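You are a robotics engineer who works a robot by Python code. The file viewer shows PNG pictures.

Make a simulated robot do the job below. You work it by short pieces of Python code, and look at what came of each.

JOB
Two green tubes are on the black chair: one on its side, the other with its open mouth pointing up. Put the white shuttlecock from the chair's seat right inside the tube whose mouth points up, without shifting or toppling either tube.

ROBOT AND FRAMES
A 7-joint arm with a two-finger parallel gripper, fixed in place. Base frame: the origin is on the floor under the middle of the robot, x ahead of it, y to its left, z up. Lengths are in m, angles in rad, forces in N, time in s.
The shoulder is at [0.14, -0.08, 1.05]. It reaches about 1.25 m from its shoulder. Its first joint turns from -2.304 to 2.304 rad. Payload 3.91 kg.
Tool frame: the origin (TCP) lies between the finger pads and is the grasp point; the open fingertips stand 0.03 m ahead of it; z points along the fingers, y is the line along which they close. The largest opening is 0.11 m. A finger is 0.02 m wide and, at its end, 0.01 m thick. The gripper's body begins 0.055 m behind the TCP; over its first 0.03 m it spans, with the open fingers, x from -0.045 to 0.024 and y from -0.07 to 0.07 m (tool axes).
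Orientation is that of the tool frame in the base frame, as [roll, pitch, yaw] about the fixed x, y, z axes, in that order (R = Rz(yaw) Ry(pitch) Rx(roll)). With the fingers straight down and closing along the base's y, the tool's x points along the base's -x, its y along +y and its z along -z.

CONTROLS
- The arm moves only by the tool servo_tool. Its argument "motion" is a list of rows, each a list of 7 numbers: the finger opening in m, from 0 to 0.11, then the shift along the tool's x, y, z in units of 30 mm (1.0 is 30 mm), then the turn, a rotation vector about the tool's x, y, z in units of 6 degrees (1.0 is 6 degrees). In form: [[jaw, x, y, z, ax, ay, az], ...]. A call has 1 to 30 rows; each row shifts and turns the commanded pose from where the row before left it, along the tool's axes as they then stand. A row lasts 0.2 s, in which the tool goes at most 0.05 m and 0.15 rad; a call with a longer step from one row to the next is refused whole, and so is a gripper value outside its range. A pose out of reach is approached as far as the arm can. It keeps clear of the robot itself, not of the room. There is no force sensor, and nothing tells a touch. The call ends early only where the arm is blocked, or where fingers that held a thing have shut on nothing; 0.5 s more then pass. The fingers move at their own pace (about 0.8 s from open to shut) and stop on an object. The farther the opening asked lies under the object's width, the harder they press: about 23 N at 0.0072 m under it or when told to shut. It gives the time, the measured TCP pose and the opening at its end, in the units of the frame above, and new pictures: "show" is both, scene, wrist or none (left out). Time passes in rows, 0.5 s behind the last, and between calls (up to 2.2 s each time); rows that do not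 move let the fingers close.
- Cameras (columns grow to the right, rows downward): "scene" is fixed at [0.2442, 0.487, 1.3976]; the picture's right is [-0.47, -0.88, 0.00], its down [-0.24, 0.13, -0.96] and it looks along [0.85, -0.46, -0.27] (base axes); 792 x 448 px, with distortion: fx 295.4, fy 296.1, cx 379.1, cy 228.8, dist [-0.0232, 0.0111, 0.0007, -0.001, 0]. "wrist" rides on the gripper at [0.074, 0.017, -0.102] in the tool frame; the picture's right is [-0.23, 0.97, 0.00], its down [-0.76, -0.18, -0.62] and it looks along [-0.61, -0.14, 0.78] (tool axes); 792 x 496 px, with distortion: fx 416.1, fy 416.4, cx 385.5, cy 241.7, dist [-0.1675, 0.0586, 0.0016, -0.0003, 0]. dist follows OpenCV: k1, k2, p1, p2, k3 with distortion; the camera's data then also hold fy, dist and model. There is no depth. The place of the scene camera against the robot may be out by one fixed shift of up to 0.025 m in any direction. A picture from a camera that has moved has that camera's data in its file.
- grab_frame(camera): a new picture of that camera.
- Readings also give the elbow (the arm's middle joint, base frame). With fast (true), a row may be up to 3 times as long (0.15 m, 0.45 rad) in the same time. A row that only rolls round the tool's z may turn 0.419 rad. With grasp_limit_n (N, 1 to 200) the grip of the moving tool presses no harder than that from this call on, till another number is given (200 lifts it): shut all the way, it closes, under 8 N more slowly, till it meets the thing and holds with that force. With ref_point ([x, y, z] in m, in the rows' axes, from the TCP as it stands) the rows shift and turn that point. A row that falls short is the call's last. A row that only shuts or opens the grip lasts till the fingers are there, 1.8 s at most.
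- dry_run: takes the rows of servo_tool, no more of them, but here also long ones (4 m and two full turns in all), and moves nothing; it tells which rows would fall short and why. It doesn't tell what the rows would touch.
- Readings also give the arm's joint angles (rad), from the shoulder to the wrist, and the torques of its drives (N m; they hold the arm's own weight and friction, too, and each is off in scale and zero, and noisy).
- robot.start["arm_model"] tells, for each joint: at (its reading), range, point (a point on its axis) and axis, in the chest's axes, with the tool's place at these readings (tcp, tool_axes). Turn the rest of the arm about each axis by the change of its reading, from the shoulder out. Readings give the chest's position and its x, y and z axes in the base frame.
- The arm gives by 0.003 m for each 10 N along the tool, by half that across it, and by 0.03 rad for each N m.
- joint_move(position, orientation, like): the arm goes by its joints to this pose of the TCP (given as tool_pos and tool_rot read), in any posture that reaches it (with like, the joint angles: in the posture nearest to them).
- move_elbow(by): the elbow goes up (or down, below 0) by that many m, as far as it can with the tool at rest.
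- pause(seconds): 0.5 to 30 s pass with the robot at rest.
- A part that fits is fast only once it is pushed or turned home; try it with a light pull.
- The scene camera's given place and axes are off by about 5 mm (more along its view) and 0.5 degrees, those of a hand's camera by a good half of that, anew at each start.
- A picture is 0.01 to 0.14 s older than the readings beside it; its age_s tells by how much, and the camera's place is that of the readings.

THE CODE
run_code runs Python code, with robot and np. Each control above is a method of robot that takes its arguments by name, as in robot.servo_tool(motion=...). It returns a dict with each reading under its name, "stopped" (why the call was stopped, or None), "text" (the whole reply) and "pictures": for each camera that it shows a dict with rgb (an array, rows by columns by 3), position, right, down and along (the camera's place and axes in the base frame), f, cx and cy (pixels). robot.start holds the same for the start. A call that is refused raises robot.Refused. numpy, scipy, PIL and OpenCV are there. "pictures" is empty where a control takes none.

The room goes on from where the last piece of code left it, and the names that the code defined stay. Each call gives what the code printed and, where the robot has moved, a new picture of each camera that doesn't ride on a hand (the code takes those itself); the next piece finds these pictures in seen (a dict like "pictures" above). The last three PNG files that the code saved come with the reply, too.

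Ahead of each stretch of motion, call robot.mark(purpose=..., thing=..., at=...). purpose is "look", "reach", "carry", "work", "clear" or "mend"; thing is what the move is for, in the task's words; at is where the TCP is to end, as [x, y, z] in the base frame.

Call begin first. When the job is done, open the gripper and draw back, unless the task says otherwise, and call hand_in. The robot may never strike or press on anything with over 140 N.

Request:
begin()

```text
The code runs in /workdir/runs/start0.
time_s: 0.0
tool_pos: [0.3958, -0.3807, 1.1756]
tool_rot: [-3.142, -0.001, -3.141]
gripper_width: 0.1103
joint angles: [1.192, -0.206, 0.283, 2.285, 0.065, 1.056, -0.946]
joint torques: [-0.24, -8.66, -0.14, -17.5, -0.03, -0.02, -0.06]
elbow: [0.1273, -0.0135, 1.5879]
chest position: [0.1414, 0.0003, 1.0503]
chest axes: [[1.0, -0.0002, 0.0], [0.0002, 1.0, 0.0], [0.0, 0.0, 1.0]]
at 0 s; pictures: scene
```

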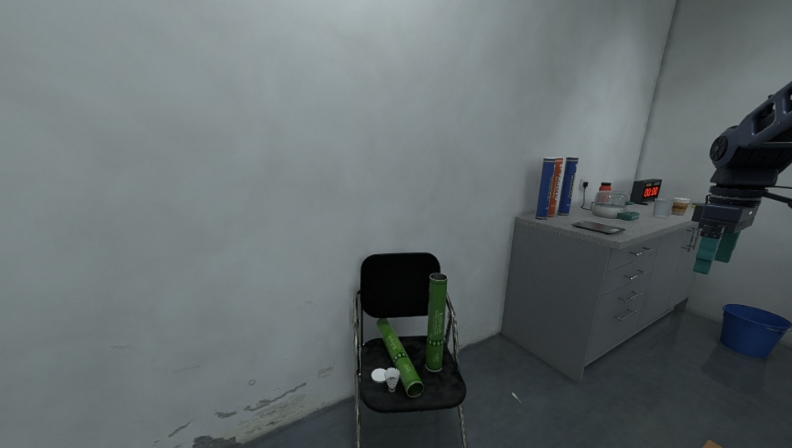

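```python
from PIL import Image
import cv2
print(robot.start.keys())
print(robot.start['arm_model'])
s=robot.grab_frame(camera='scene'); w=robot.grab_frame(camera='wrist')
print(s['text']);print(w['text'])
S=s['pictures']['scene'];W=w['pictures']['wrist']
print({k:v for k,v in S.items() if k!='rgb'});print({k:v for k,v in W.items() if k!='rgb'})
Image.fromarray(S['rgb'][240:448,330:490]).resize((960,1248),Image.BICUBIC).save('a.png')
Image.fromarray(W['rgb']).save('w.png')
```

```text
dict_keys(['stopped', 'text', 'time_s', 'tool_pos', 'tool_rot', 'gripper_width', 'joint angles', 'joint torques', 'elbow', 'chest position', 'chest axes', 'pictures', 'arm_model'])
{'at': [1.19171, -0.20525, 0.28274, 2.28394, 0.06528, 1.05592, -0.94667], 'range': [[-2.25147, 2.25147], [-1.46608, 2.05949], [-2.56563, 2.56563], [0.03491, 2.56563], [-2.86234, 2.86234], [-2.00713, 2.00713], [-3.00197, 3.00197]], 'point': [[0.0, -0.08, -0.1698], [0.0, -0.08, 0.0002], [-0.0123, -0.0492, 0.159], [-0.0138, -0.0119, 0.5384], [0.0826, -0.1408, 0.4984], [0.2552, -0.3806, 0.3312], [0.2552, -0.3806, 0.2612]], 'axis': [[0.0, 0.0, -1.0], [0.929, 0.37, 0.0], [-0.0754, 0.1893, 0.979], [0.7911, 0.6091, -0.0569], [0.5085, -0.7064, -0.4924], [0.8116, 0.5843, -0.0001], [-0.0001, 0.0, -1.0]], 'slides': [False, False, False, False, False, False, False], 'tcp': [0.2552, -0.3806, 0.1262], 'tool_axes': [[-1.0, 0.0002, 0.0001], [0.0002, 1.0, 0.0], [-0.0001, 0.0, -1.0]]}
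taken
taken
{'position': array([0.2442, 0.487 , 1.3976]), 'right': array([-0.4732, -0.881 ,  0.    ]), 'down': array([-0.242 ,  0.13  , -0.9615]), 'along': array([ 0.8471, -0.455 , -0.2747]), 'f': 295.4, 'cx': 379.1, 'cy': 228.8, 'fy': 296.1, 'dist': array([-0.0232,  0.0111,  0.0007, -0.001 ,  0.    ]), 'model': 'radial', 'age_s': 0.113}
{'position': array([ 0.3225, -0.3635,  1.2785]), 'right': array([ 2.270e-01,  9.739e-01, -1.000e-04]), 'down': array([ 0.7618, -0.1775,  0.623 ]), 'along': array([ 0.6066, -0.1415, -0.7823]), 'f': 416.1, 'cx': 385.5, 'cy': 241.7, 'fy': 416.4, 'dist': array([-0.1675,  0.0586,  0.0016, -0.0003,  0.    ]), 'model': 'radial', 'age_s': 0.098}
at 0 s; pictures: a.png, w.png
```

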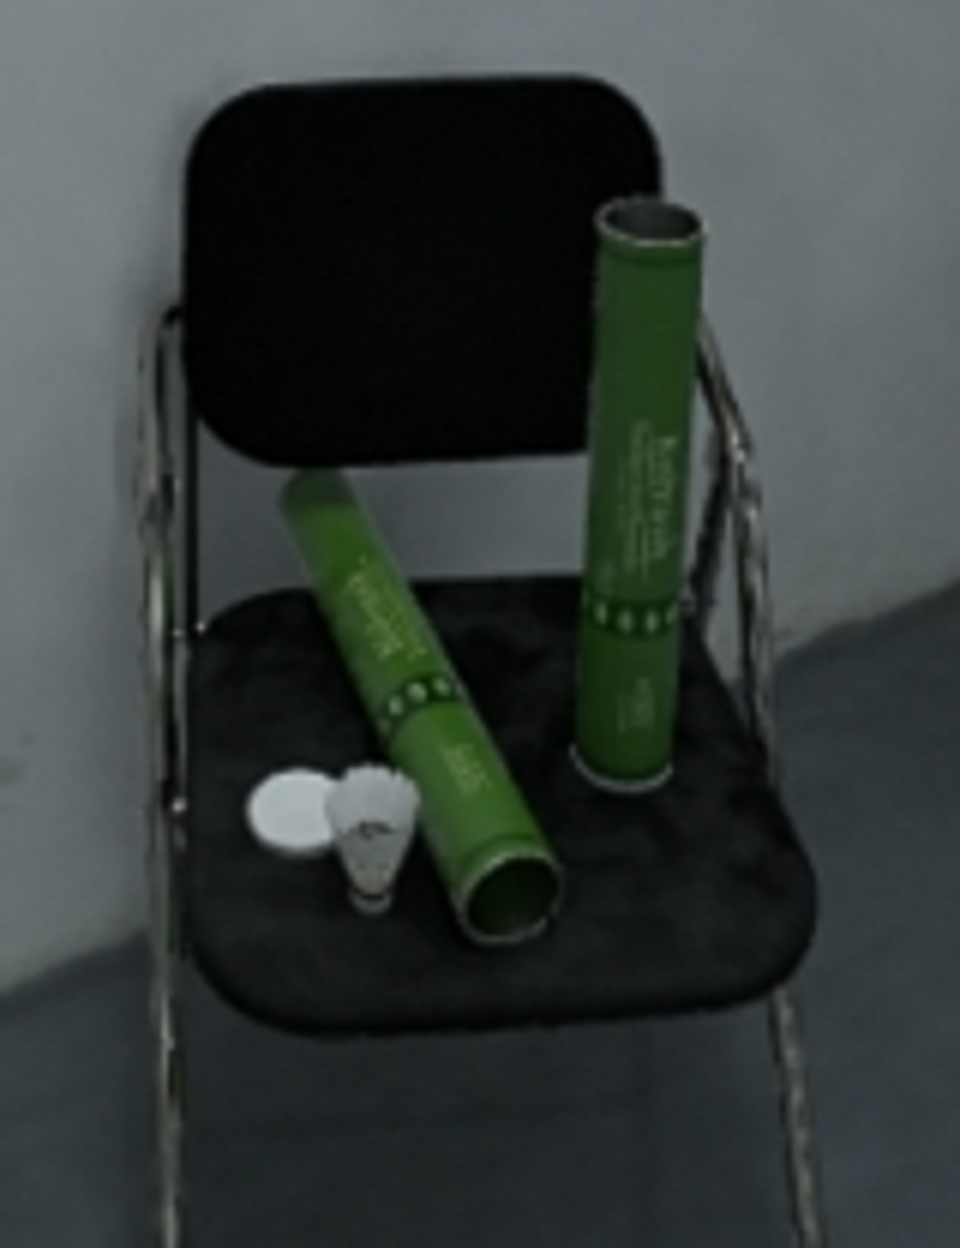

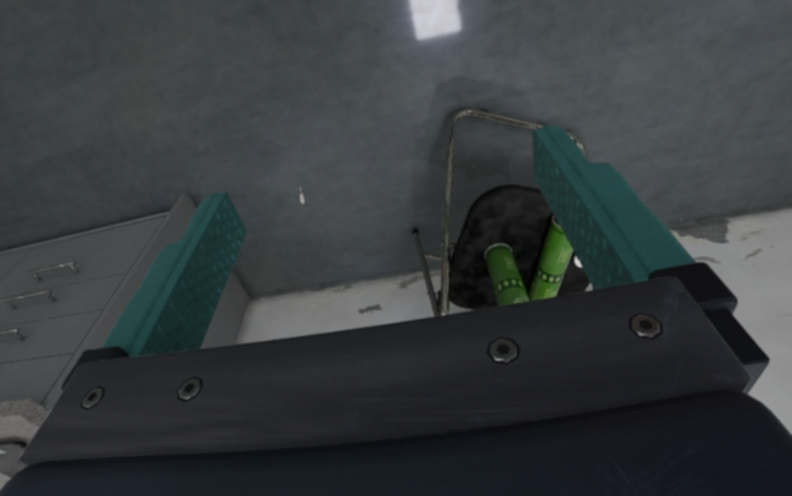

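```python
from scipy.spatial.transform import Rotation as Ro
def K(C): return np.array([[C['f'],0,C['cx']],[0,C['fy'],C['cy']],[0,0,1.]])
def ray(C,u,v):
    p=cv2.undistortPointsIter(np.array([[[u,v]]],float),K(C),np.array(C['dist'],float),None,None,(3,100,1e-9))[0,0]
    d=p[0]*np.array(C['right'])+p[1]*np.array(C['down'])+np.array(C['along'])
    return np.array(C['position']),d/np.linalg.norm(d)
def proj(C,P):
    P=np.atleast_2d(P)-np.array(C['position'])
    Q=np.stack([P@C['right'],P@C['down'],P@C['along']],1)
    return cv2.projectPoints(Q,np.zeros(3),np.zeros(3),K(C),np.array(C['dist'],float))[0][:,0]
def atz(C,u,v,z):
    o,d=ray(C,u,v); return o+d*(z-o[2])/d[2]
def tri(obs):
    A=np.zeros((3,3));b=np.zeros(3);rs=[ray(*o) for o in obs]
    for o,d in rs:
        M=np.eye(3)-np.outer(d,d);A+=M;b+=M@o
    P=np.linalg.solve(A,b)
    return P,[float(np.linalg.norm(np.cross(P-o,d))) for o,d in rs]
def crop(C,x0,y0,x1,y1,k,name,g=1.0,pts=None):
    im=C['rgb'][y0:y1,x0:x1]
    im=(255*(im/255.)**g).astype(np.uint8)
    im=cv2.resize(im,None,fx=k,fy=k,interpolation=cv2.INTER_CUBIC)
    st=10 if k>=5 else 20
    for x in range((x0+st-1)//st*st,x1,st):
        X=int((x-x0+.5)*k);cv2.line(im,(X,0),(X,8),(255,255,0),1);cv2.putText(im,str(x),(X-12,20),0,.4,(255,255,0),1)
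    for y in range((y0+st-1)//st*st,y1,st):
        Y=int((y-y0+.5)*k);cv2.line(im,(0,Y),(8,Y),(255,255,0),1);cv2.putText(im,str(y),(10,Y+4),0,.4,(255,255,0),1)
    if pts is not None:
        for u,v in pts: cv2.circle(im,(int((u-x0+.5)*k),int((v-y0+.5)*k)),1,(255,0,0),-1)
    Image.fromarray(im).save(name)
S0,W0=S,W
crop(W0,430,170,610,320,6,'w.png',.7)
crop(S0,360,345,450,415,12,'a.png',.7)
crop(S0,415,262,460,295,16,'b.png',.7)
print(tri([(S0,434.3,367),(W0,498,253)]))
```

```text
(array([ 1.06992919, -0.23401907,  0.45862735]), [0.006426237275900337, 0.006426237275900593])
at 0 s; pictures: w.png, a.png, b.png
```

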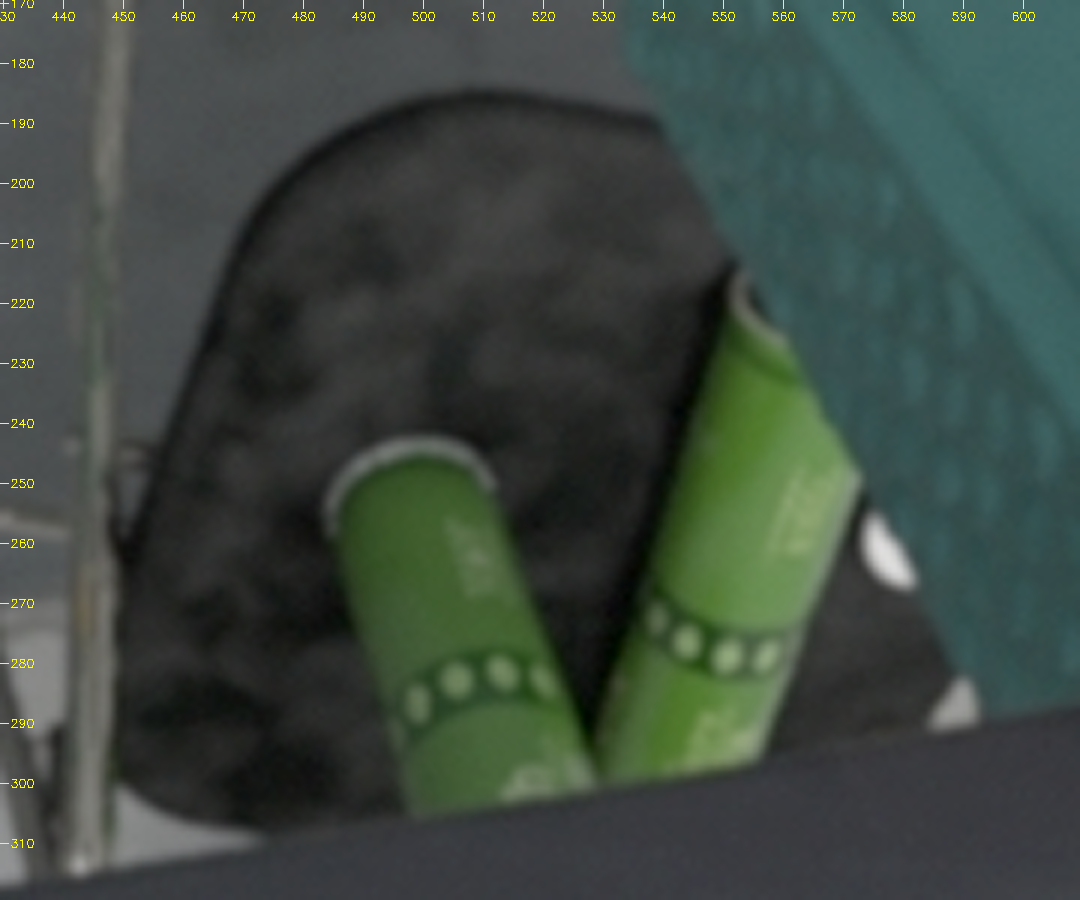

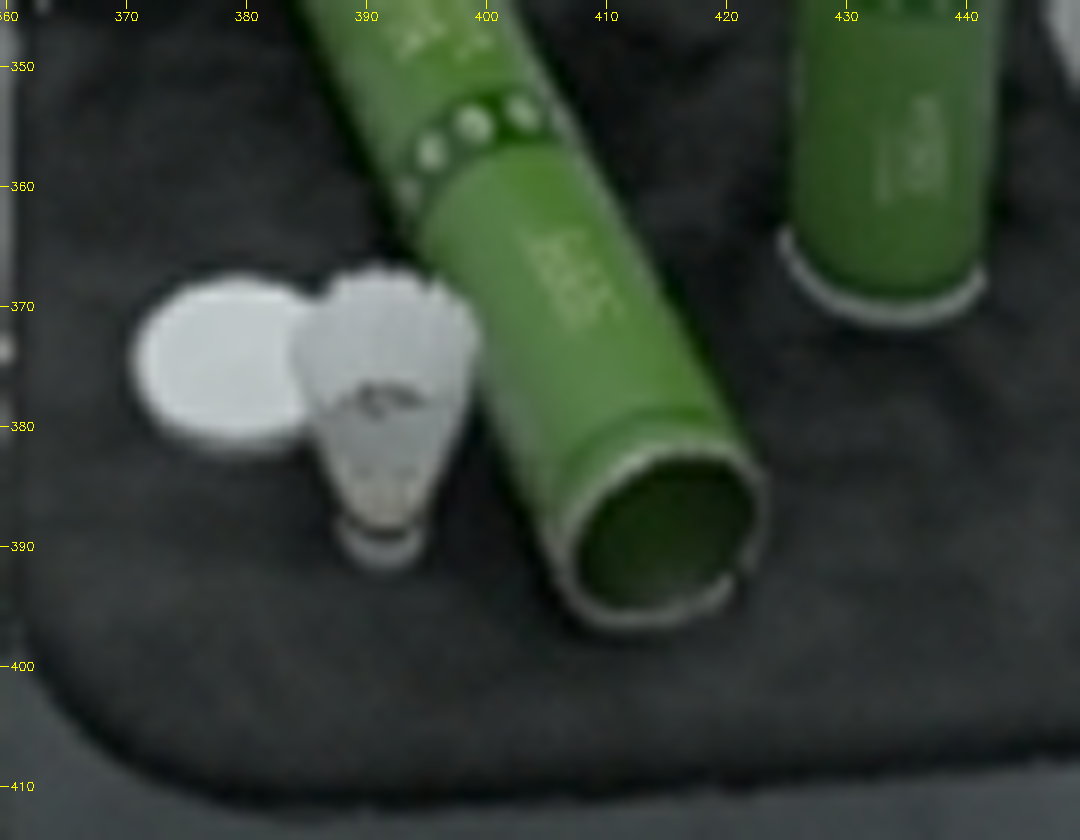

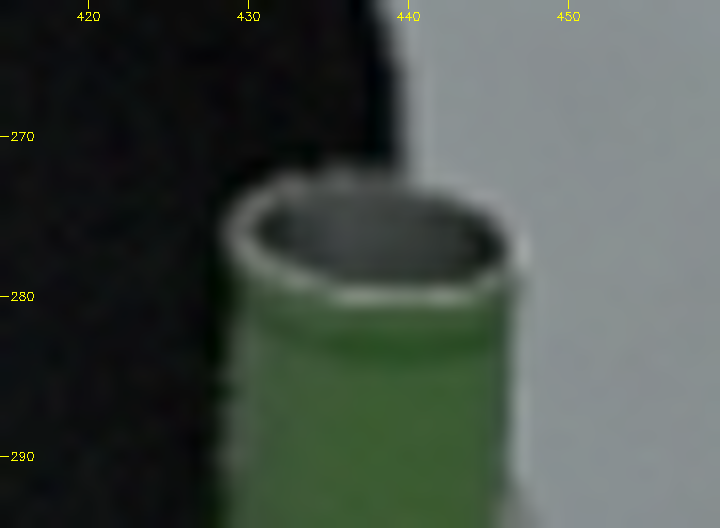

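```python
np.set_printoptions(precision=4,suppress=True)
P,e=tri([(S0,433.2,365.2),(W0,498,254.5)]);print(P,e)
print('lying band',tri([(S0,399,355),(W0,550,280)]))
zs=P[2]
for n,(u,v),z in [('cork',(391.2,388.5),zs+.012),('skirt',(391.5,372.5),zs+.085),('lid',(379.3,374.5),zs+.008),('ly mouth',(414.6,389.3),zs+.035),('ly end',(383,325),zs+.035),('seat fl',(365,403),zs),('seat fr',(465,397),zs),('seat bl',(364,342),zs),('seat br',(443,338),zs)]:
    print(n,atz(S0,u,v,z))
for z in (.8,.83,.85,.87,.9): print(z,atz(S0,437.7,276.2,z),np.linalg.norm(atz(S0,428.5,275.5,z)-atz(S0,447,277,z)))
print(np.linalg.norm(atz(S0,383.7,373,zs+.085)-atz(S0,399.5,373,zs+.085)))
```

```text
[ 1.0767 -0.2343  0.4602] [0.008610569774590546, 0.008610569774590612]
lying band (array([ 1.1597, -0.1072,  0.5038]), [0.008248214696140168, 0.008248214696140226])
cork [ 1.0539 -0.0027  0.4722]
skirt [ 1.0575 -0.0051  0.5452]
lid [1.1456 0.0015 0.4682]
ly mouth [ 0.9876 -0.0677  0.4952]
ly end [ 1.4145 -0.1648  0.4952]
seat fl [1.0516 0.1135 0.4602]
seat fr [ 0.8919 -0.2394  0.4602]
seat bl [ 1.379  -0.038   0.4602]
seat br [ 1.2175 -0.4026  0.4602]
0.8 [ 1.2396 -0.3621  0.8   ] 0.08606537401786672
0.83 [ 1.1896 -0.3194  0.83  ] 0.08174482311335511
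0.85 [ 1.1563 -0.291   0.85  ] 0.07886445584368114
0.87 [ 1.123  -0.2626  0.87  ] 0.0759840885740068
0.9 [ 1.073 -0.22   0.9  ] 0.07166353766949529
0.06149031033045537
at 0 s; pictures: none, as the robot has not moved
```

```python
R0=Ro.from_matrix(np.diag([-1,1,-1.]))
def RY(deg): return Ro.from_euler('z',deg,degrees=True)*R0
def pose(r): return np.array(r['tool_pos']),Ro.from_euler('xyz',r['tool_rot'])
def rows_from(p,R,ps,Rs,js):
    out=[]
    for q,Q,j in zip(ps,Rs,js):
        d=R.inv().apply(q-p)/.03; a=(R.inv()*Q).as_rotvec()/np.radians(6)
        out.append([float(j),*map(float,d),*map(float,a)]);p,R=q,Q
    return out
def ease(n,acc=3):
    v=np.array([min(1,(i+.7)/acc,(n-i-.3)/acc) for i in range(n)]);return np.cumsum(v)/v.sum()
def bez(cps,t):
    c=[np.array(x,float) for x in cps]
    while len(c)>1: c=[(1-t)*a+t*b for a,b in zip(c[:-1],c[1:])]
    return c[0]
def path(p,R,cps,Q,j0,j1,step=.04,rstep=.12):
    cps=[p]+list(cps);T=np.linspace(0,1,400);B=np.array([bez(cps,t) for t in T])
    L=np.r_[0,np.cumsum(np.linalg.norm(np.diff(B,axis=0),axis=1))];rv=(R.inv()*Q).as_rotvec()
    n=1
    while True:
        s=ease(n);m=np.diff(np.r_[0,s]).max()
        if m*L[-1]<=step and m*np.linalg.norm(rv)<=rstep:break
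        n+=1
    ps=[bez(cps,np.interp(x*L[-1],L,T)) for x in s];Rs=[R*Ro.from_rotvec(rv*x) for x in s]
    return rows_from(p,R,ps,Rs,[j1]*n)
p0,Rr0=pose(robot.start)
cam_t=Rr0.inv().apply(W0['position']-p0);cam_ax={k:Rr0.inv().apply(W0[k]) for k in('right','down','along')}
def vcam(p,R):
    C=dict(W0);C['position']=p+R.apply(cam_t)
    for k in cam_ax:C[k]=R.apply(cam_ax[k])
    return C
pts=np.array([[1.077,-.23,.895],[1.077,-.234,.46],[1.055,-.004,.545]])
for p,y in [((.93,-.10,1.06),-45),((.95,-.12,1.08),-45),((.93,-.14,1.08),-35),((.97,-.10,1.06),-50),((1.055,0,.68),-90)]:
    print(p,y,proj(vcam(np.array(p),RY(y)),pts).round().tolist())
r1=path(p0,Rr0,[(.75,-.22,1.17),(.95,-.12,1.08)],RY(-45),.11,.11)
r2=path(np.array((.95,-.12,1.08)),RY(-45),[(1.04,0,.98),(1.055,0,.68)],RY(-90),.11,.11)
print(len(r1),len(r2))
print(robot.dry_run(motion=r1)['text'])
print(robot.dry_run(motion=rows_from(p0,Rr0,np.array([(.95,-.12,1.08),(1.055,0,.68),(1.055,0,.55),(1.055,0,1.03),(1.077,-.23,1.03),(1.077,-.23,.9)]),[RY(-45)]+[RY(-90)]*5,[.11]*6))['text'])
```

```text
(0.93, -0.1, 1.06) -45 [[448.0, 285.0], [416.0, 110.0], [502.0, -9.0]]
(0.95, -0.12, 1.08) -45 [[441.0, 247.0], [413.0, 92.0], [496.0, -33.0]]
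(0.93, -0.14, 1.08) -35 [[440.0, 251.0], [412.0, 94.0], [518.0, -12.0]]
(0.97, -0.1, 1.06) -50 [[428.0, 265.0], [406.0, 97.0], [477.0, -36.0]]
(1.055, 0, 0.68) -90 [[2168.0, 7524.0], [456.0, 272.0], [387.0, 92.0]]
19 14
every row is in reach
every row is in reach
at 0 s; pictures: scene
```

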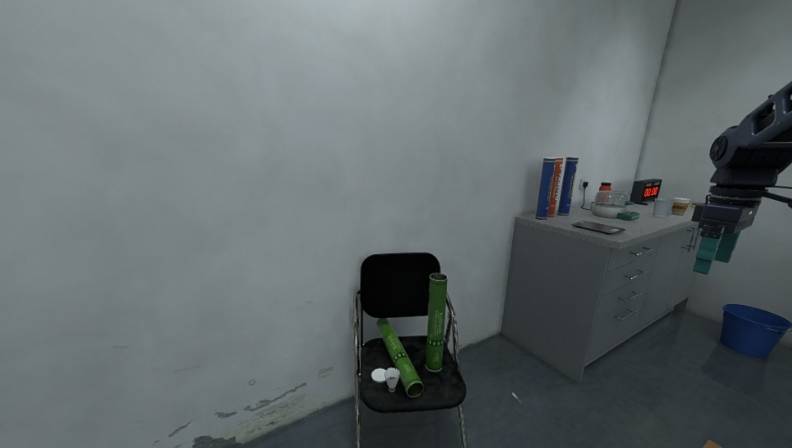

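```python
wp=np.array((.92,-.12,1.06));print(proj(vcam(wp,RY(-30)),pts))
robot.mark(purpose='reach',thing='white shuttlecock',at=[1.055,-0.004,0.555])
r=robot.servo_tool(motion=path(p0,Rr0,[(.75,-.22,1.17),wp],RY(-30),.11,.11),show='both')
print(r['text']);W1=r['pictures']['wrist'];S1=r['pictures']['scene'];rr1=r
Image.fromarray(W1['rgb']).save('w.png')
```

```text
[[415.4925 286.2393]
 [399.3375 110.999 ]
 [512.6609  17.9433]]
time_s: 4.2
tool_pos: [0.9205, -0.1207, 1.0596]
tool_rot: [-3.136, 0.002, 2.622]
gripper_width: 0.1103
joint angles: [0.429, 0.632, 0.56, 1.538, -0.368, 1.079, 0.738]
joint torques: [0.05, -43.84, 6.35, -16.54, 0.0, -0.02, -0.03]
elbow: [0.4683, -0.2019, 1.4633]
joints allow a turn about the tool's z of: [3.316, -4.189]
chest position: [0.1415, 0.0003, 1.0503]
chest axes: [[1.0, -0.0003, -0.0001], [0.0003, 1.0, 0.0001], [0.0001, -0.0001, 1.0]]
at 4 s; pictures: scene, w.png
```

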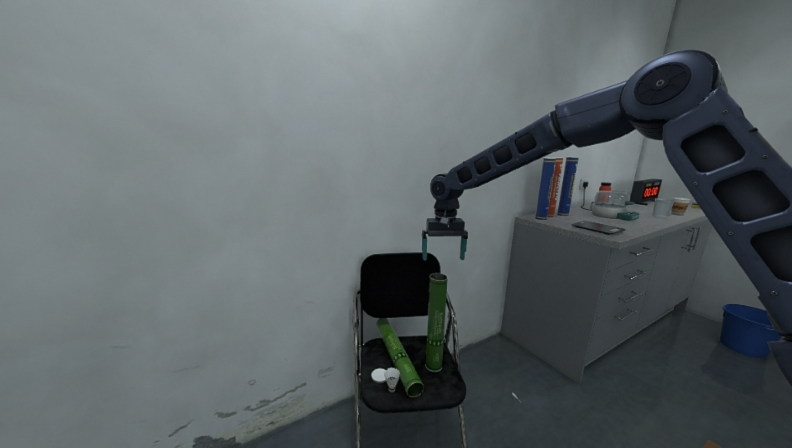

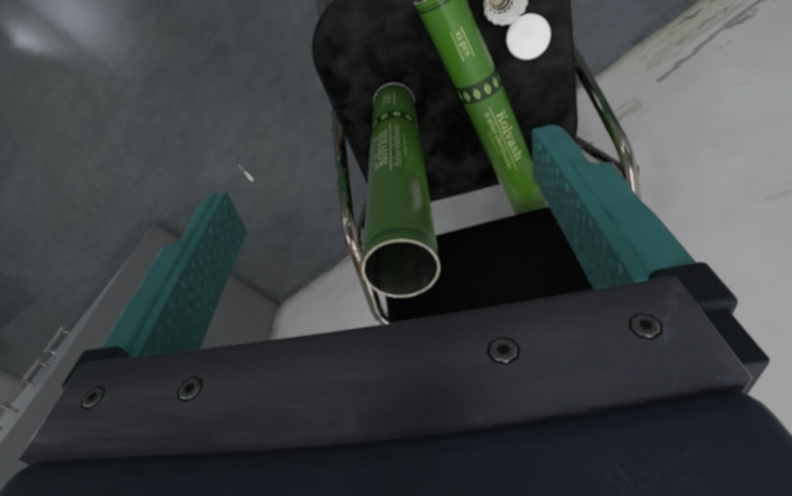

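```python
crop(W1,350,225,455,310,10,'a.png')
crop(W1,360,0,560,130,6,'b.png',.8)
p1,R1=pose(rr1)
tips=[p1+R1.apply([0,s*.06,.03]) for s in(-1,1)]
crop(S1,410,215,480,295,12,'c.png',.7,proj(S1,np.array(tips)))
print(tri([(S0,437.7,276.2),(W1,401,268)]))
print(tri([(S0,433.2,365.2),(W0,498,254.5),(W1,394,101)]),tri([(W0,498,254.5),(W1,394,101)]))
print(tri([(S0,391.5,372.5),(W1,506,5)]))
```

```text
(array([ 1.044 , -0.2076,  0.9136]), [0.009353608687983045, 0.009353608687983225])
(array([ 1.0615, -0.2303,  0.4714]), [0.013669678765259886, 0.0077538994135407146, 0.008431576928612886]) (array([ 1.0564, -0.2332,  0.4664]), [0.003841829009929925, 0.0038418290099298076])
(array([1.0342, 0.    , 0.5616]), [0.00824941499934741, 0.00824941499934751])
at 4 s; pictures: a.png, b.png, c.png
```

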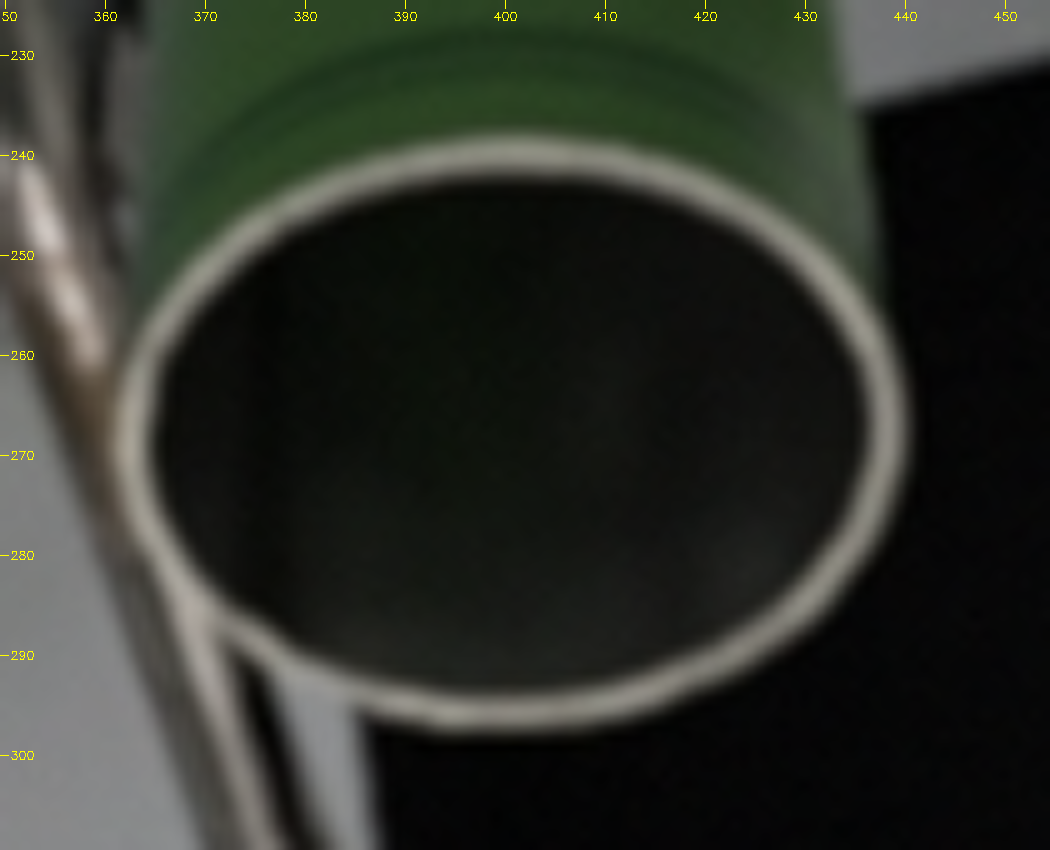

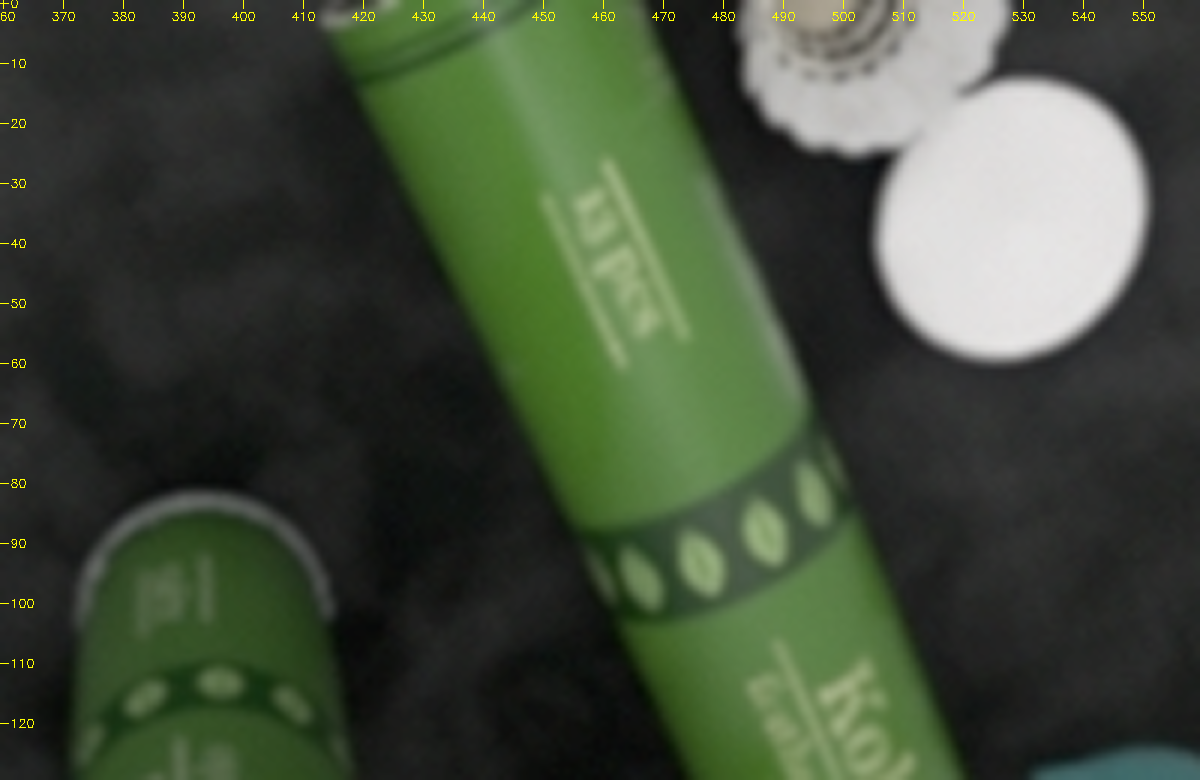

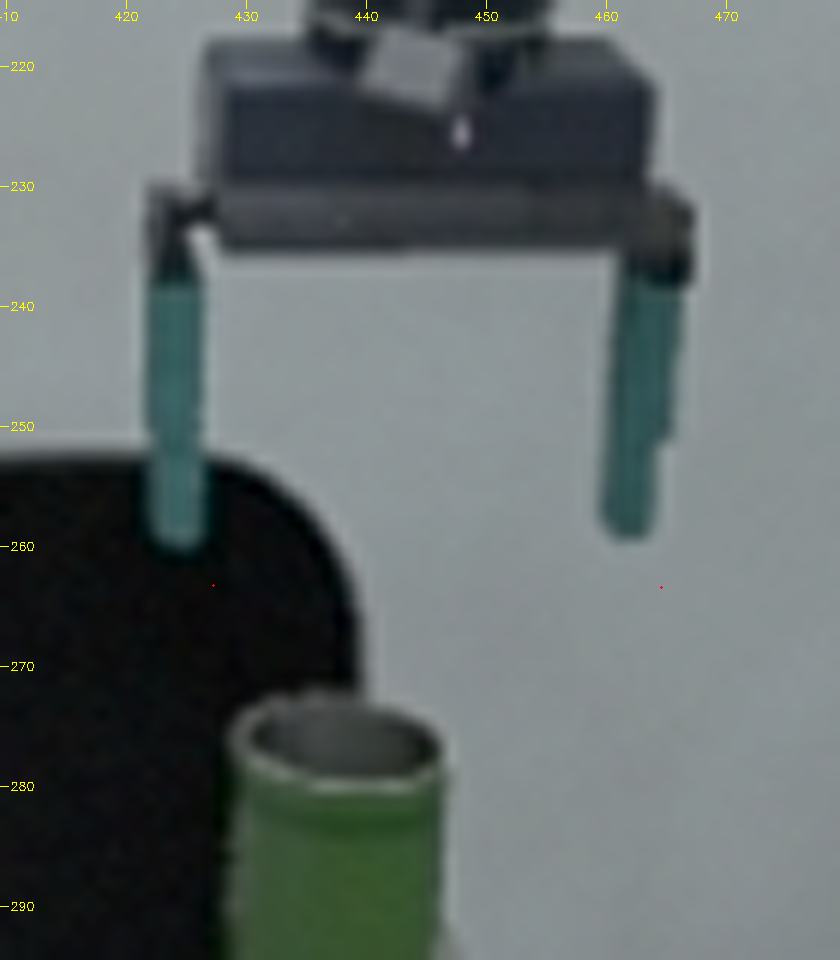

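```python
print(tri([(S0,437.7+2.6,276.2+3.6),(W1,400.5,268)]))
print(tri([(S0,433.2+2.4,365.2+3.3),(W0,498,254.5),(W1,393.5,102)]))
print(tri([(S0,391.5+2.4,372.5+3.3),(W1,505.5,2)]))
print(tri([(S0,379.3+2.4,374.3+3.3),(W1,528,35.7)]))
tips0=np.array([p0+Rr0.apply([x,s*y,.03]) for s in(-1,1) for x in(-.01,.01) for y in(.055,.065)])
crop(S0,680,220,760,290,12,'a.png',.7,proj(S0,tips0));print(proj(S0,tips0))
crop(W0,180,170,270,260,10,'b.png',.7,proj(W0,tips0));print(proj(W0,tips0))
crop(W0,510,105,600,195,10,'c.png',.7,proj(W0,tips0))
```

```text
(array([ 1.0574, -0.2263,  0.8891]), [0.004092103231751924, 0.004092103231751926])
(array([ 1.0593, -0.2331,  0.4652]), [0.003600065020814837, 0.0030896967991224425, 0.003991279844459893])
(array([ 1.0287, -0.0014,  0.5529]), [0.0026161874976992567, 0.002616187497699276])
(array([1.1131, 0.0052, 0.4787]), [0.0025559729685735986, 0.0025559729685734984])
[[721.7422 267.9749]
 [723.3616 267.0981]
 [736.1565 271.438 ]
 [737.7294 270.5122]
 [702.3507 278.5395]
 [700.4291 279.5925]
 [717.29   282.6183]
 [715.4173 283.7353]]
[[257.7896 225.4865]
 [235.7468 230.1005]
 [236.7494 183.8763]
 [213.5904 189.4703]
 [536.7375 170.9586]
 [563.2084 166.1513]
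 [535.2841 120.8547]
 [563.7806 115.6943]]
at 4 s; pictures: a.png, b.png, c.png
```

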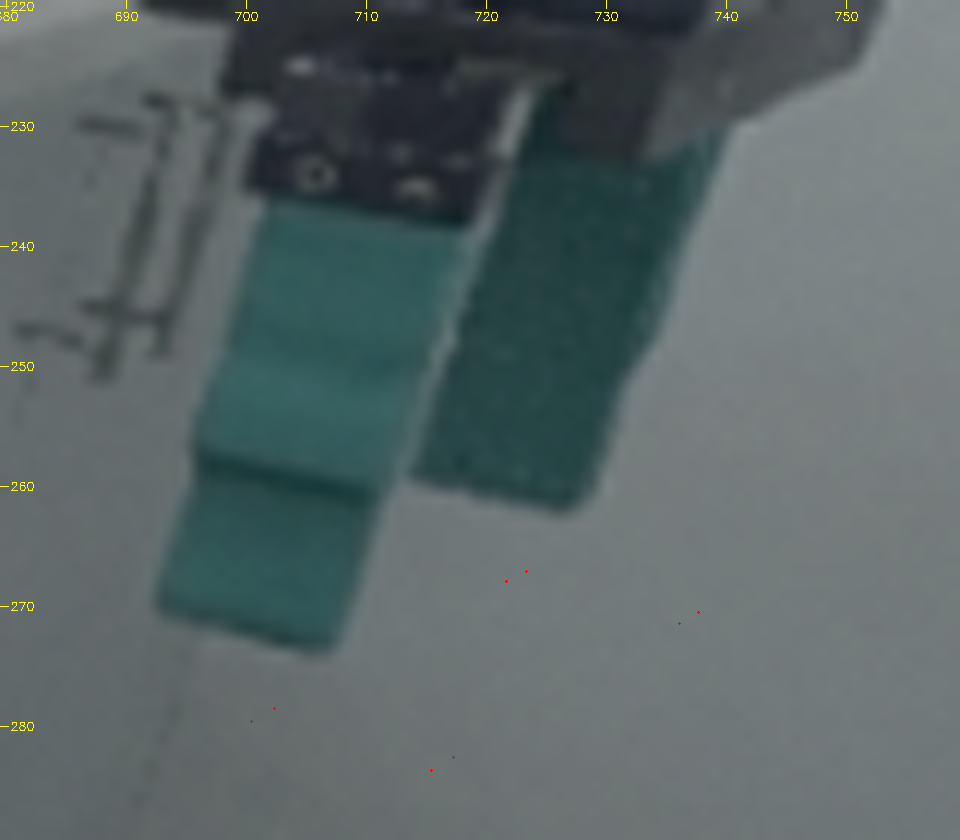

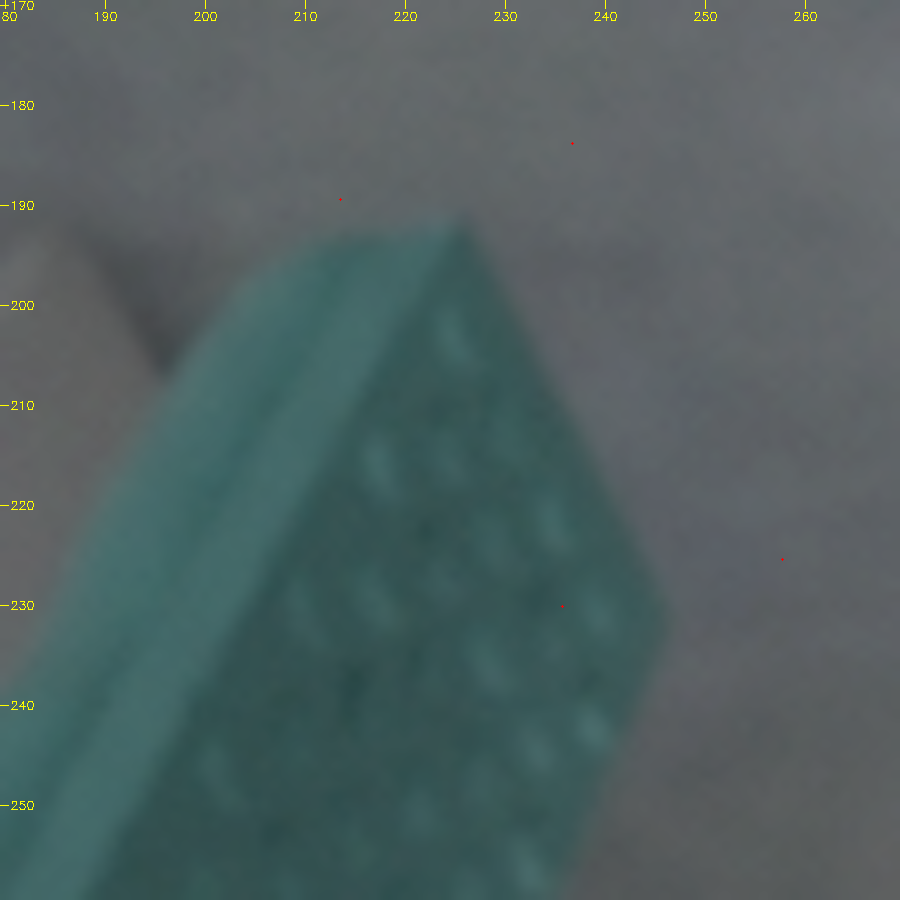

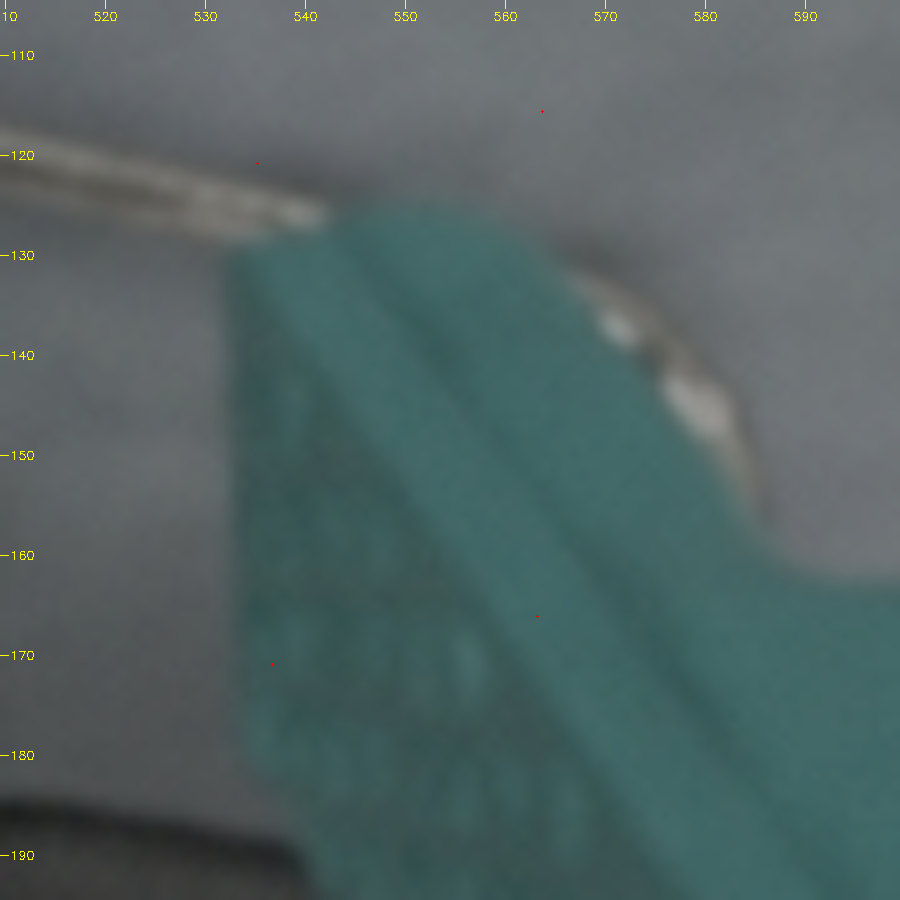

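```python
robot.mark(purpose='reach',thing='white shuttlecock',at=[1.029,-0.002,0.56])
r=robot.servo_tool(motion=path(p1,R1,[(1.02,0,.92),(1.029,-.002,.65)],RY(-95),.11,.11),show='both')
print(r['text']);W2=r['pictures']['wrist'];S2=r['pictures']['scene'];rr2=r;p2,R2=pose(r)
Image.fromarray(W2['rgb']).save('w.png')
tips=np.array([p2+R2.apply([0,s*.06,.027]) for s in(-1,1)]);print(proj(S2,tips))
crop(S2,355,315,435,400,12,'c.png',.7,proj(S2,tips))
```

```text
time_s: 7.4
tool_pos: [1.0308, -0.0012, 0.6503]
tool_rot: [-3.141, -0.001, 1.475]
gripper_width: 0.1103
joint angles: [0.009, 1.229, 0.18, 1.178, -0.244, 0.757, 1.895]
joint torques: [-0.54, -58.45, 2.4, -14.47, 0.1, 0.14, -0.03]
elbow: [0.6642, -0.077, 1.1907]
joints allow a turn about the tool's z of: [1.745, -5.236]
chest position: [0.1415, 0.0003, 1.0503]
chest axes: [[1.0, -0.0003, -0.0001], [0.0003, 1.0, 0.0], [0.0001, 0.0, 1.0]]
[[401.7826 371.1515]
 [387.8917 350.4266]]
at 7 s; pictures: scene, w.png, c.png
```

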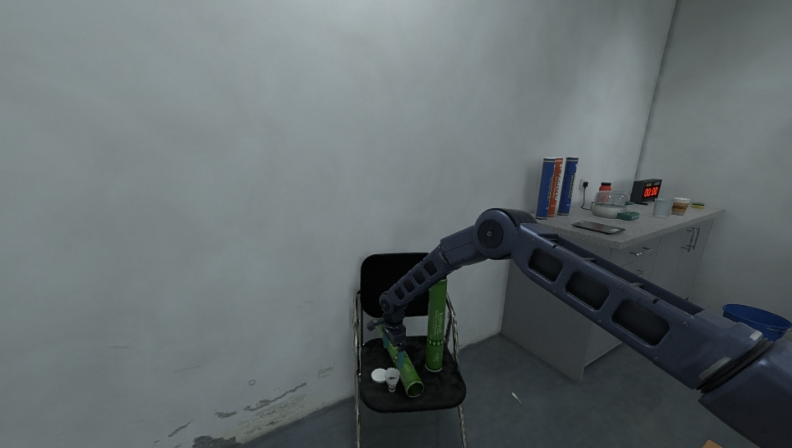

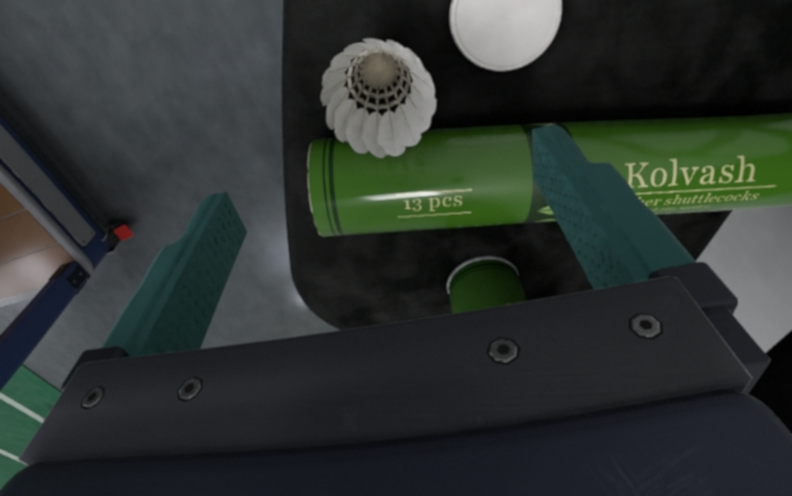

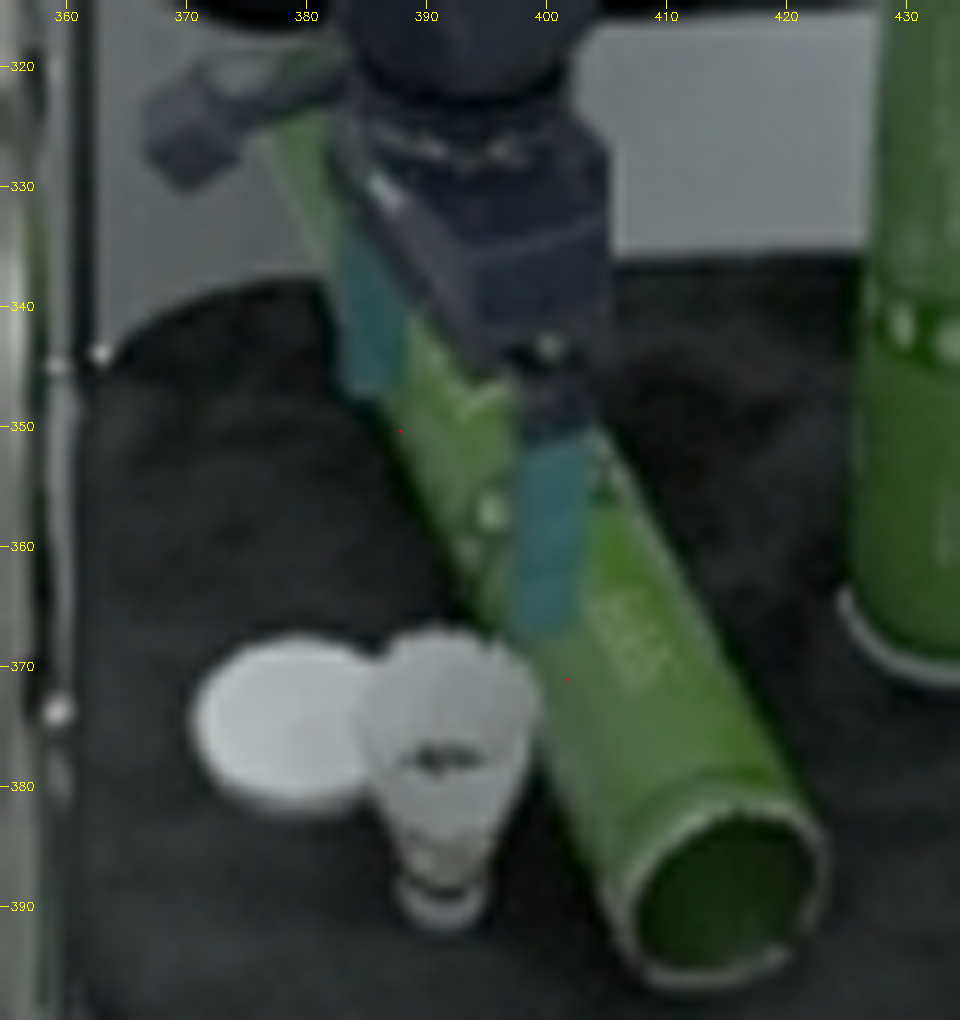

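```python
crop(W2,305,25,450,170,7,'a.png',.9)
crop(W2,435,0,575,85,7,'b.png',.9)
crop(W2,435,245,540,320,9,'c.png',.6)
```

```text
at 7 s; pictures: a.png, b.png, c.png
```

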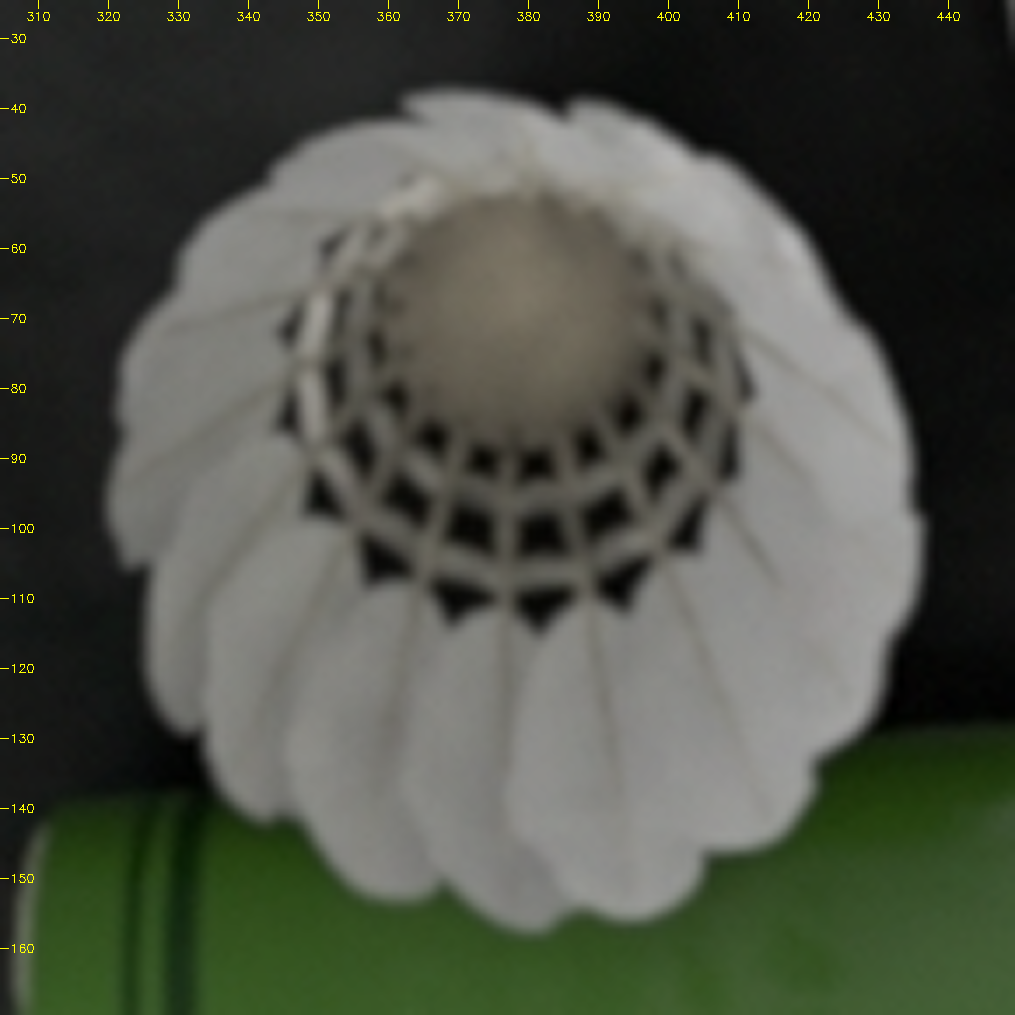

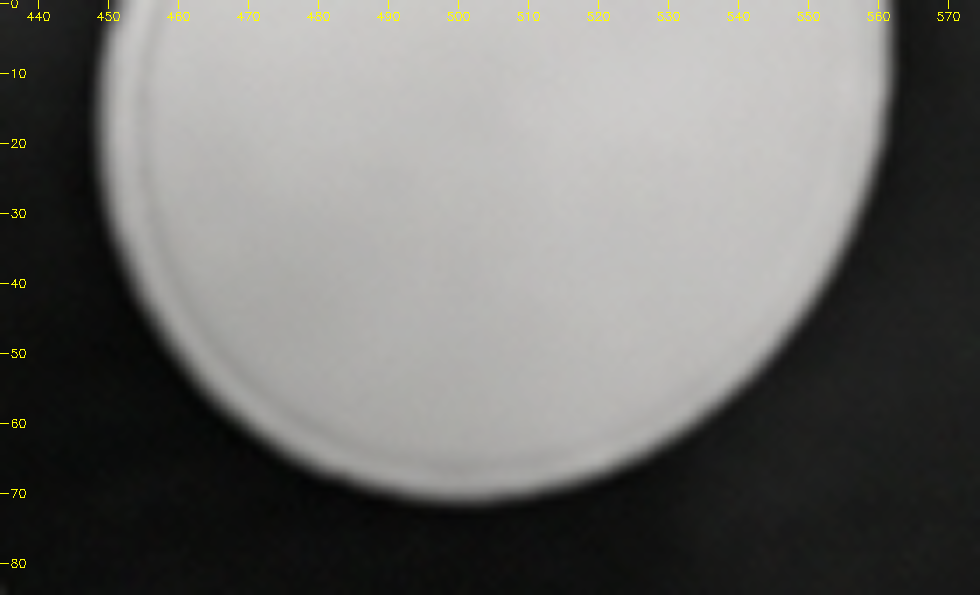

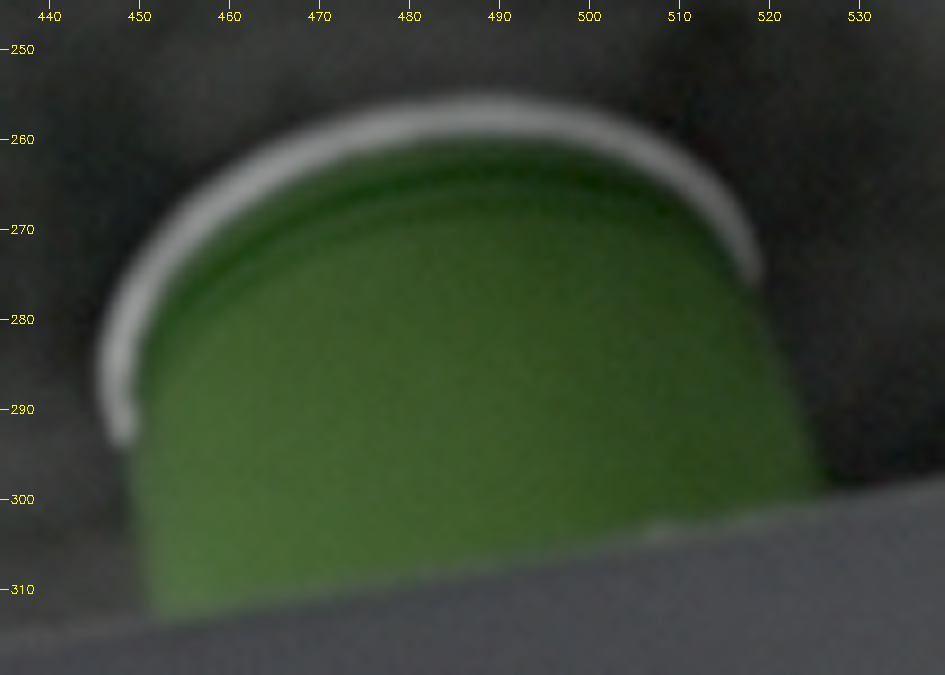

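```python
from scipy.optimize import least_squares
def adj(C,d):
    M=np.stack([C['right'],C['down'],C['along']],1);U,_,Vt=np.linalg.svd(M);M=U@Vt
    D=dict(C);D['position']=np.array(C['position'])+M@d[:3];M=M@Ro.from_rotvec(d[3:6]).as_matrix()
    D['right'],D['down'],D['along']=M.T;return D
TH=np.linspace(0,2*np.pi,181)
def circ(x,y,z,r):return np.stack([x+r*np.cos(TH),y+r*np.sin(TH),z+0*TH],1)
def cres(C,c,uv):
    q=proj(C,circ(*c));uv=np.array(uv,float);m=(q[1:]+q[:-1])/2;t=q[1:]-q[:-1];n=np.stack([t[:,1],-t[:,0]],1)/np.linalg.norm(t,axis=1)[:,None]
    i=np.linalg.norm(uv[:,None]-m[None],axis=2).argmin(1);return ((uv-m[i])*n[i]).sum(1)
OBS=[('w',W0,'foot',[(484.5,256),(487,249.5),(492,245.3),(500,243.3),(507,245.3),(511,250)],.7),
('w',W1,'foot',[(372.7,101),(375,93),(382,85.5),(393,82.5),(403,85.3),(410.5,92),(414,100)],.7),
('w',W2,'foot',[(448,292),(447.4,284),(451,274),(461,265),(475,259),(489,257.4),(503,259.6),(513,266),(517.5,274)],.8),
('s',S0,'foot',[(425,364.5),(427,368),(430.5,370.2),(434.5,370.8),(438.5,370),(441,367.7)],.5),
('w',W1,'mouth',[(362.6,269),(365,258),(375,247.3),(388,241.5),(401,239.9),(414,241.6),(427,247.8),(435,256),(438.2,267),(435.5,278),(428,286.7),(415,293.3),(400,295.9),(387,294.2),(375,288.5)],.7),
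('s',S0,'mouth',[(429.3,276),(432,273.3),(436,272.3),(440,272.8),(446.4,277),(443,279.8),(439,280),(433,278.9)],.5),
('w',W1,'lid',[(505.2,39),(508,27),(530,12.2),(542,15.5),(549,24),(550.8,34),(547,47),(538,56.5),(526,59.6),(514,56),(507.5,49)],.8),
('w',W2,'lid',[(450,1),(448.3,17),(451,36),(460,53),(478,66.5),(501,71.8),(524,67),(543,55),(556,36),(562,8)],1.2),
('s',S0,'lid',[(370.6,374.5),(373,369.7),(379,367.4),(384,368.6),(373,379),(379,381)],.6),
('w',W2,'skirt',[(368,37.3),(389,38.5),(407,47),(419,58),(429,72),(435,88),(436.5,104),(429,126),(415,144),(397,156),(381,158),(359,153),(341,141.5),(329,128),(320.5,101),(321.5,77),(333,57),(350,43.5)],1.5),
('w',W1,'skirt',[(482.5,2),(484,14),(488,20),(494,24.5),(503,25.6),(524,12),(527.3,3)],1),
('s',S0,'skirt',[(387,368.3),(391,366.7),(395,367.5),(398,369.5),(399.6,372.8),(383.8,373.5)],.6)]
PT=[('w',W0,p0,Rr0,(-.01,-.055),(246.5,232),2),('w',W0,p0,Rr0,(.01,-.055),(226,191.5),2),('w',W0,p0,Rr0,(-.01,.055),(534,180),2),('w',W0,p0,Rr0,(.01,.055),(532,129.5),2),
('s',S0,p0,Rr0,(0,-.055),(720.7,261),.8),('s',S0,p0,Rr0,(0,.062),(699.7,272.6),.8),
('s',S1,p1,R1,(0,-.06),(461.6,259.2),.6),('s',S1,p1,R1,(0,.06),(424.4,259.8),.6),
('s',S2,p2,R2,(0,-.06),(399.6,367.2),.6),('s',S2,p2,R2,(0,.057),(385.5,347.4),.6)]
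names='tip tx ty zb zt rb rt lx ly lz lr sx sy sz sr cz dx dy'.split()
x0=np.r_[np.zeros(12),.027,1.058,-.23,.467,.89,.035,.034,1.113,.005,.475,.036,1.029,0,.553,.032,.49,0,0]
def fres(x):
    v=dict(zip(names,x[12:]));d={'s':x[:6],'w':x[6:12]}
    cs={'foot':(v['tx'],v['ty'],v['zb'],v['rb']),'mouth':(v['tx']+v['dx'],v['ty']+v['dy'],v['zt'],v['rt']),'lid':(v['lx'],v['ly'],v['lz'],v['lr']),'skirt':(v['sx'],v['sy'],v['sz'],v['sr'])}
    R=[x[:3]/.015,x[3:6]/.009,x[6:9]/.003,x[9:12]/.005,[(v['tip']-.028)/.003,v['dx']/.002,v['dy']/.002]]
    for k,C,n,uv,s in OBS:R.append(cres(adj(C,d[k]),cs[n],uv)/s)
    for k,C,p,Q,xy,uv,s in PT:R.append((proj(adj(C,d[k]),p+Q.apply([*xy,v['tip']]))[0]-uv)/s)
    R.append((proj(adj(W2,d['w']),[v['sx'],v['sy'],v['cz']])[0]-(378.5,68.5))/1.5)
    return np.concatenate(R)
def fit():
    global sol,V
    sol=least_squares(fres,x0,x_scale=.01,diff_step=None);sd=np.sqrt(np.diag(np.linalg.inv(sol.jac.T@sol.jac)))
    print('rms',np.sqrt((sol.fun**2).mean()),sol.x[:6],sol.x[6:12]);V=dict(zip(names,sol.x[12:]))
    for n,a,b in zip(names,sol.x[12:],sd[12:]):print(n,round(a,4),round(b,4))
    print(sol.fun[-22:].round(1))
fit()
```

```text
rms 0.6646358221778557 [ 0.004  -0.0003 -0.0033 -0.0102  0.0073  0.0098] [ 0.0019 -0.001   0.0009  0.0003  0.0067  0.0009]
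tip 0.0266 0.0021
tx 1.0596 0.0005
ty -0.2274 0.001
zb 0.4646 0.0025
zt 0.8878 0.0027
rb 0.035 0.0004
rt 0.0335 0.0003
lx 1.1173 0.0006
ly 0.0086 0.0007
lz 0.4753 0.003
lr 0.0366 0.0003
sx 1.0314 0.0005
sy 0.0016 0.0006
sz 0.5452 0.0026
sr 0.031 0.0003
cz 0.4825 0.0046
dx -0.001 0.0012
dy 0.0004 0.0011
[ 0.5  0.7 -0.4 -0.  -0.8 -1.  -0.6 -1.2 -0.6  0.5  0.4  0.4 -0.9 -1.1
 -0.7 -1.7  0.2 -0.7  1.1 -0.7  0.2  0. ]
at 7 s; pictures: none, as the robot has not moved
```

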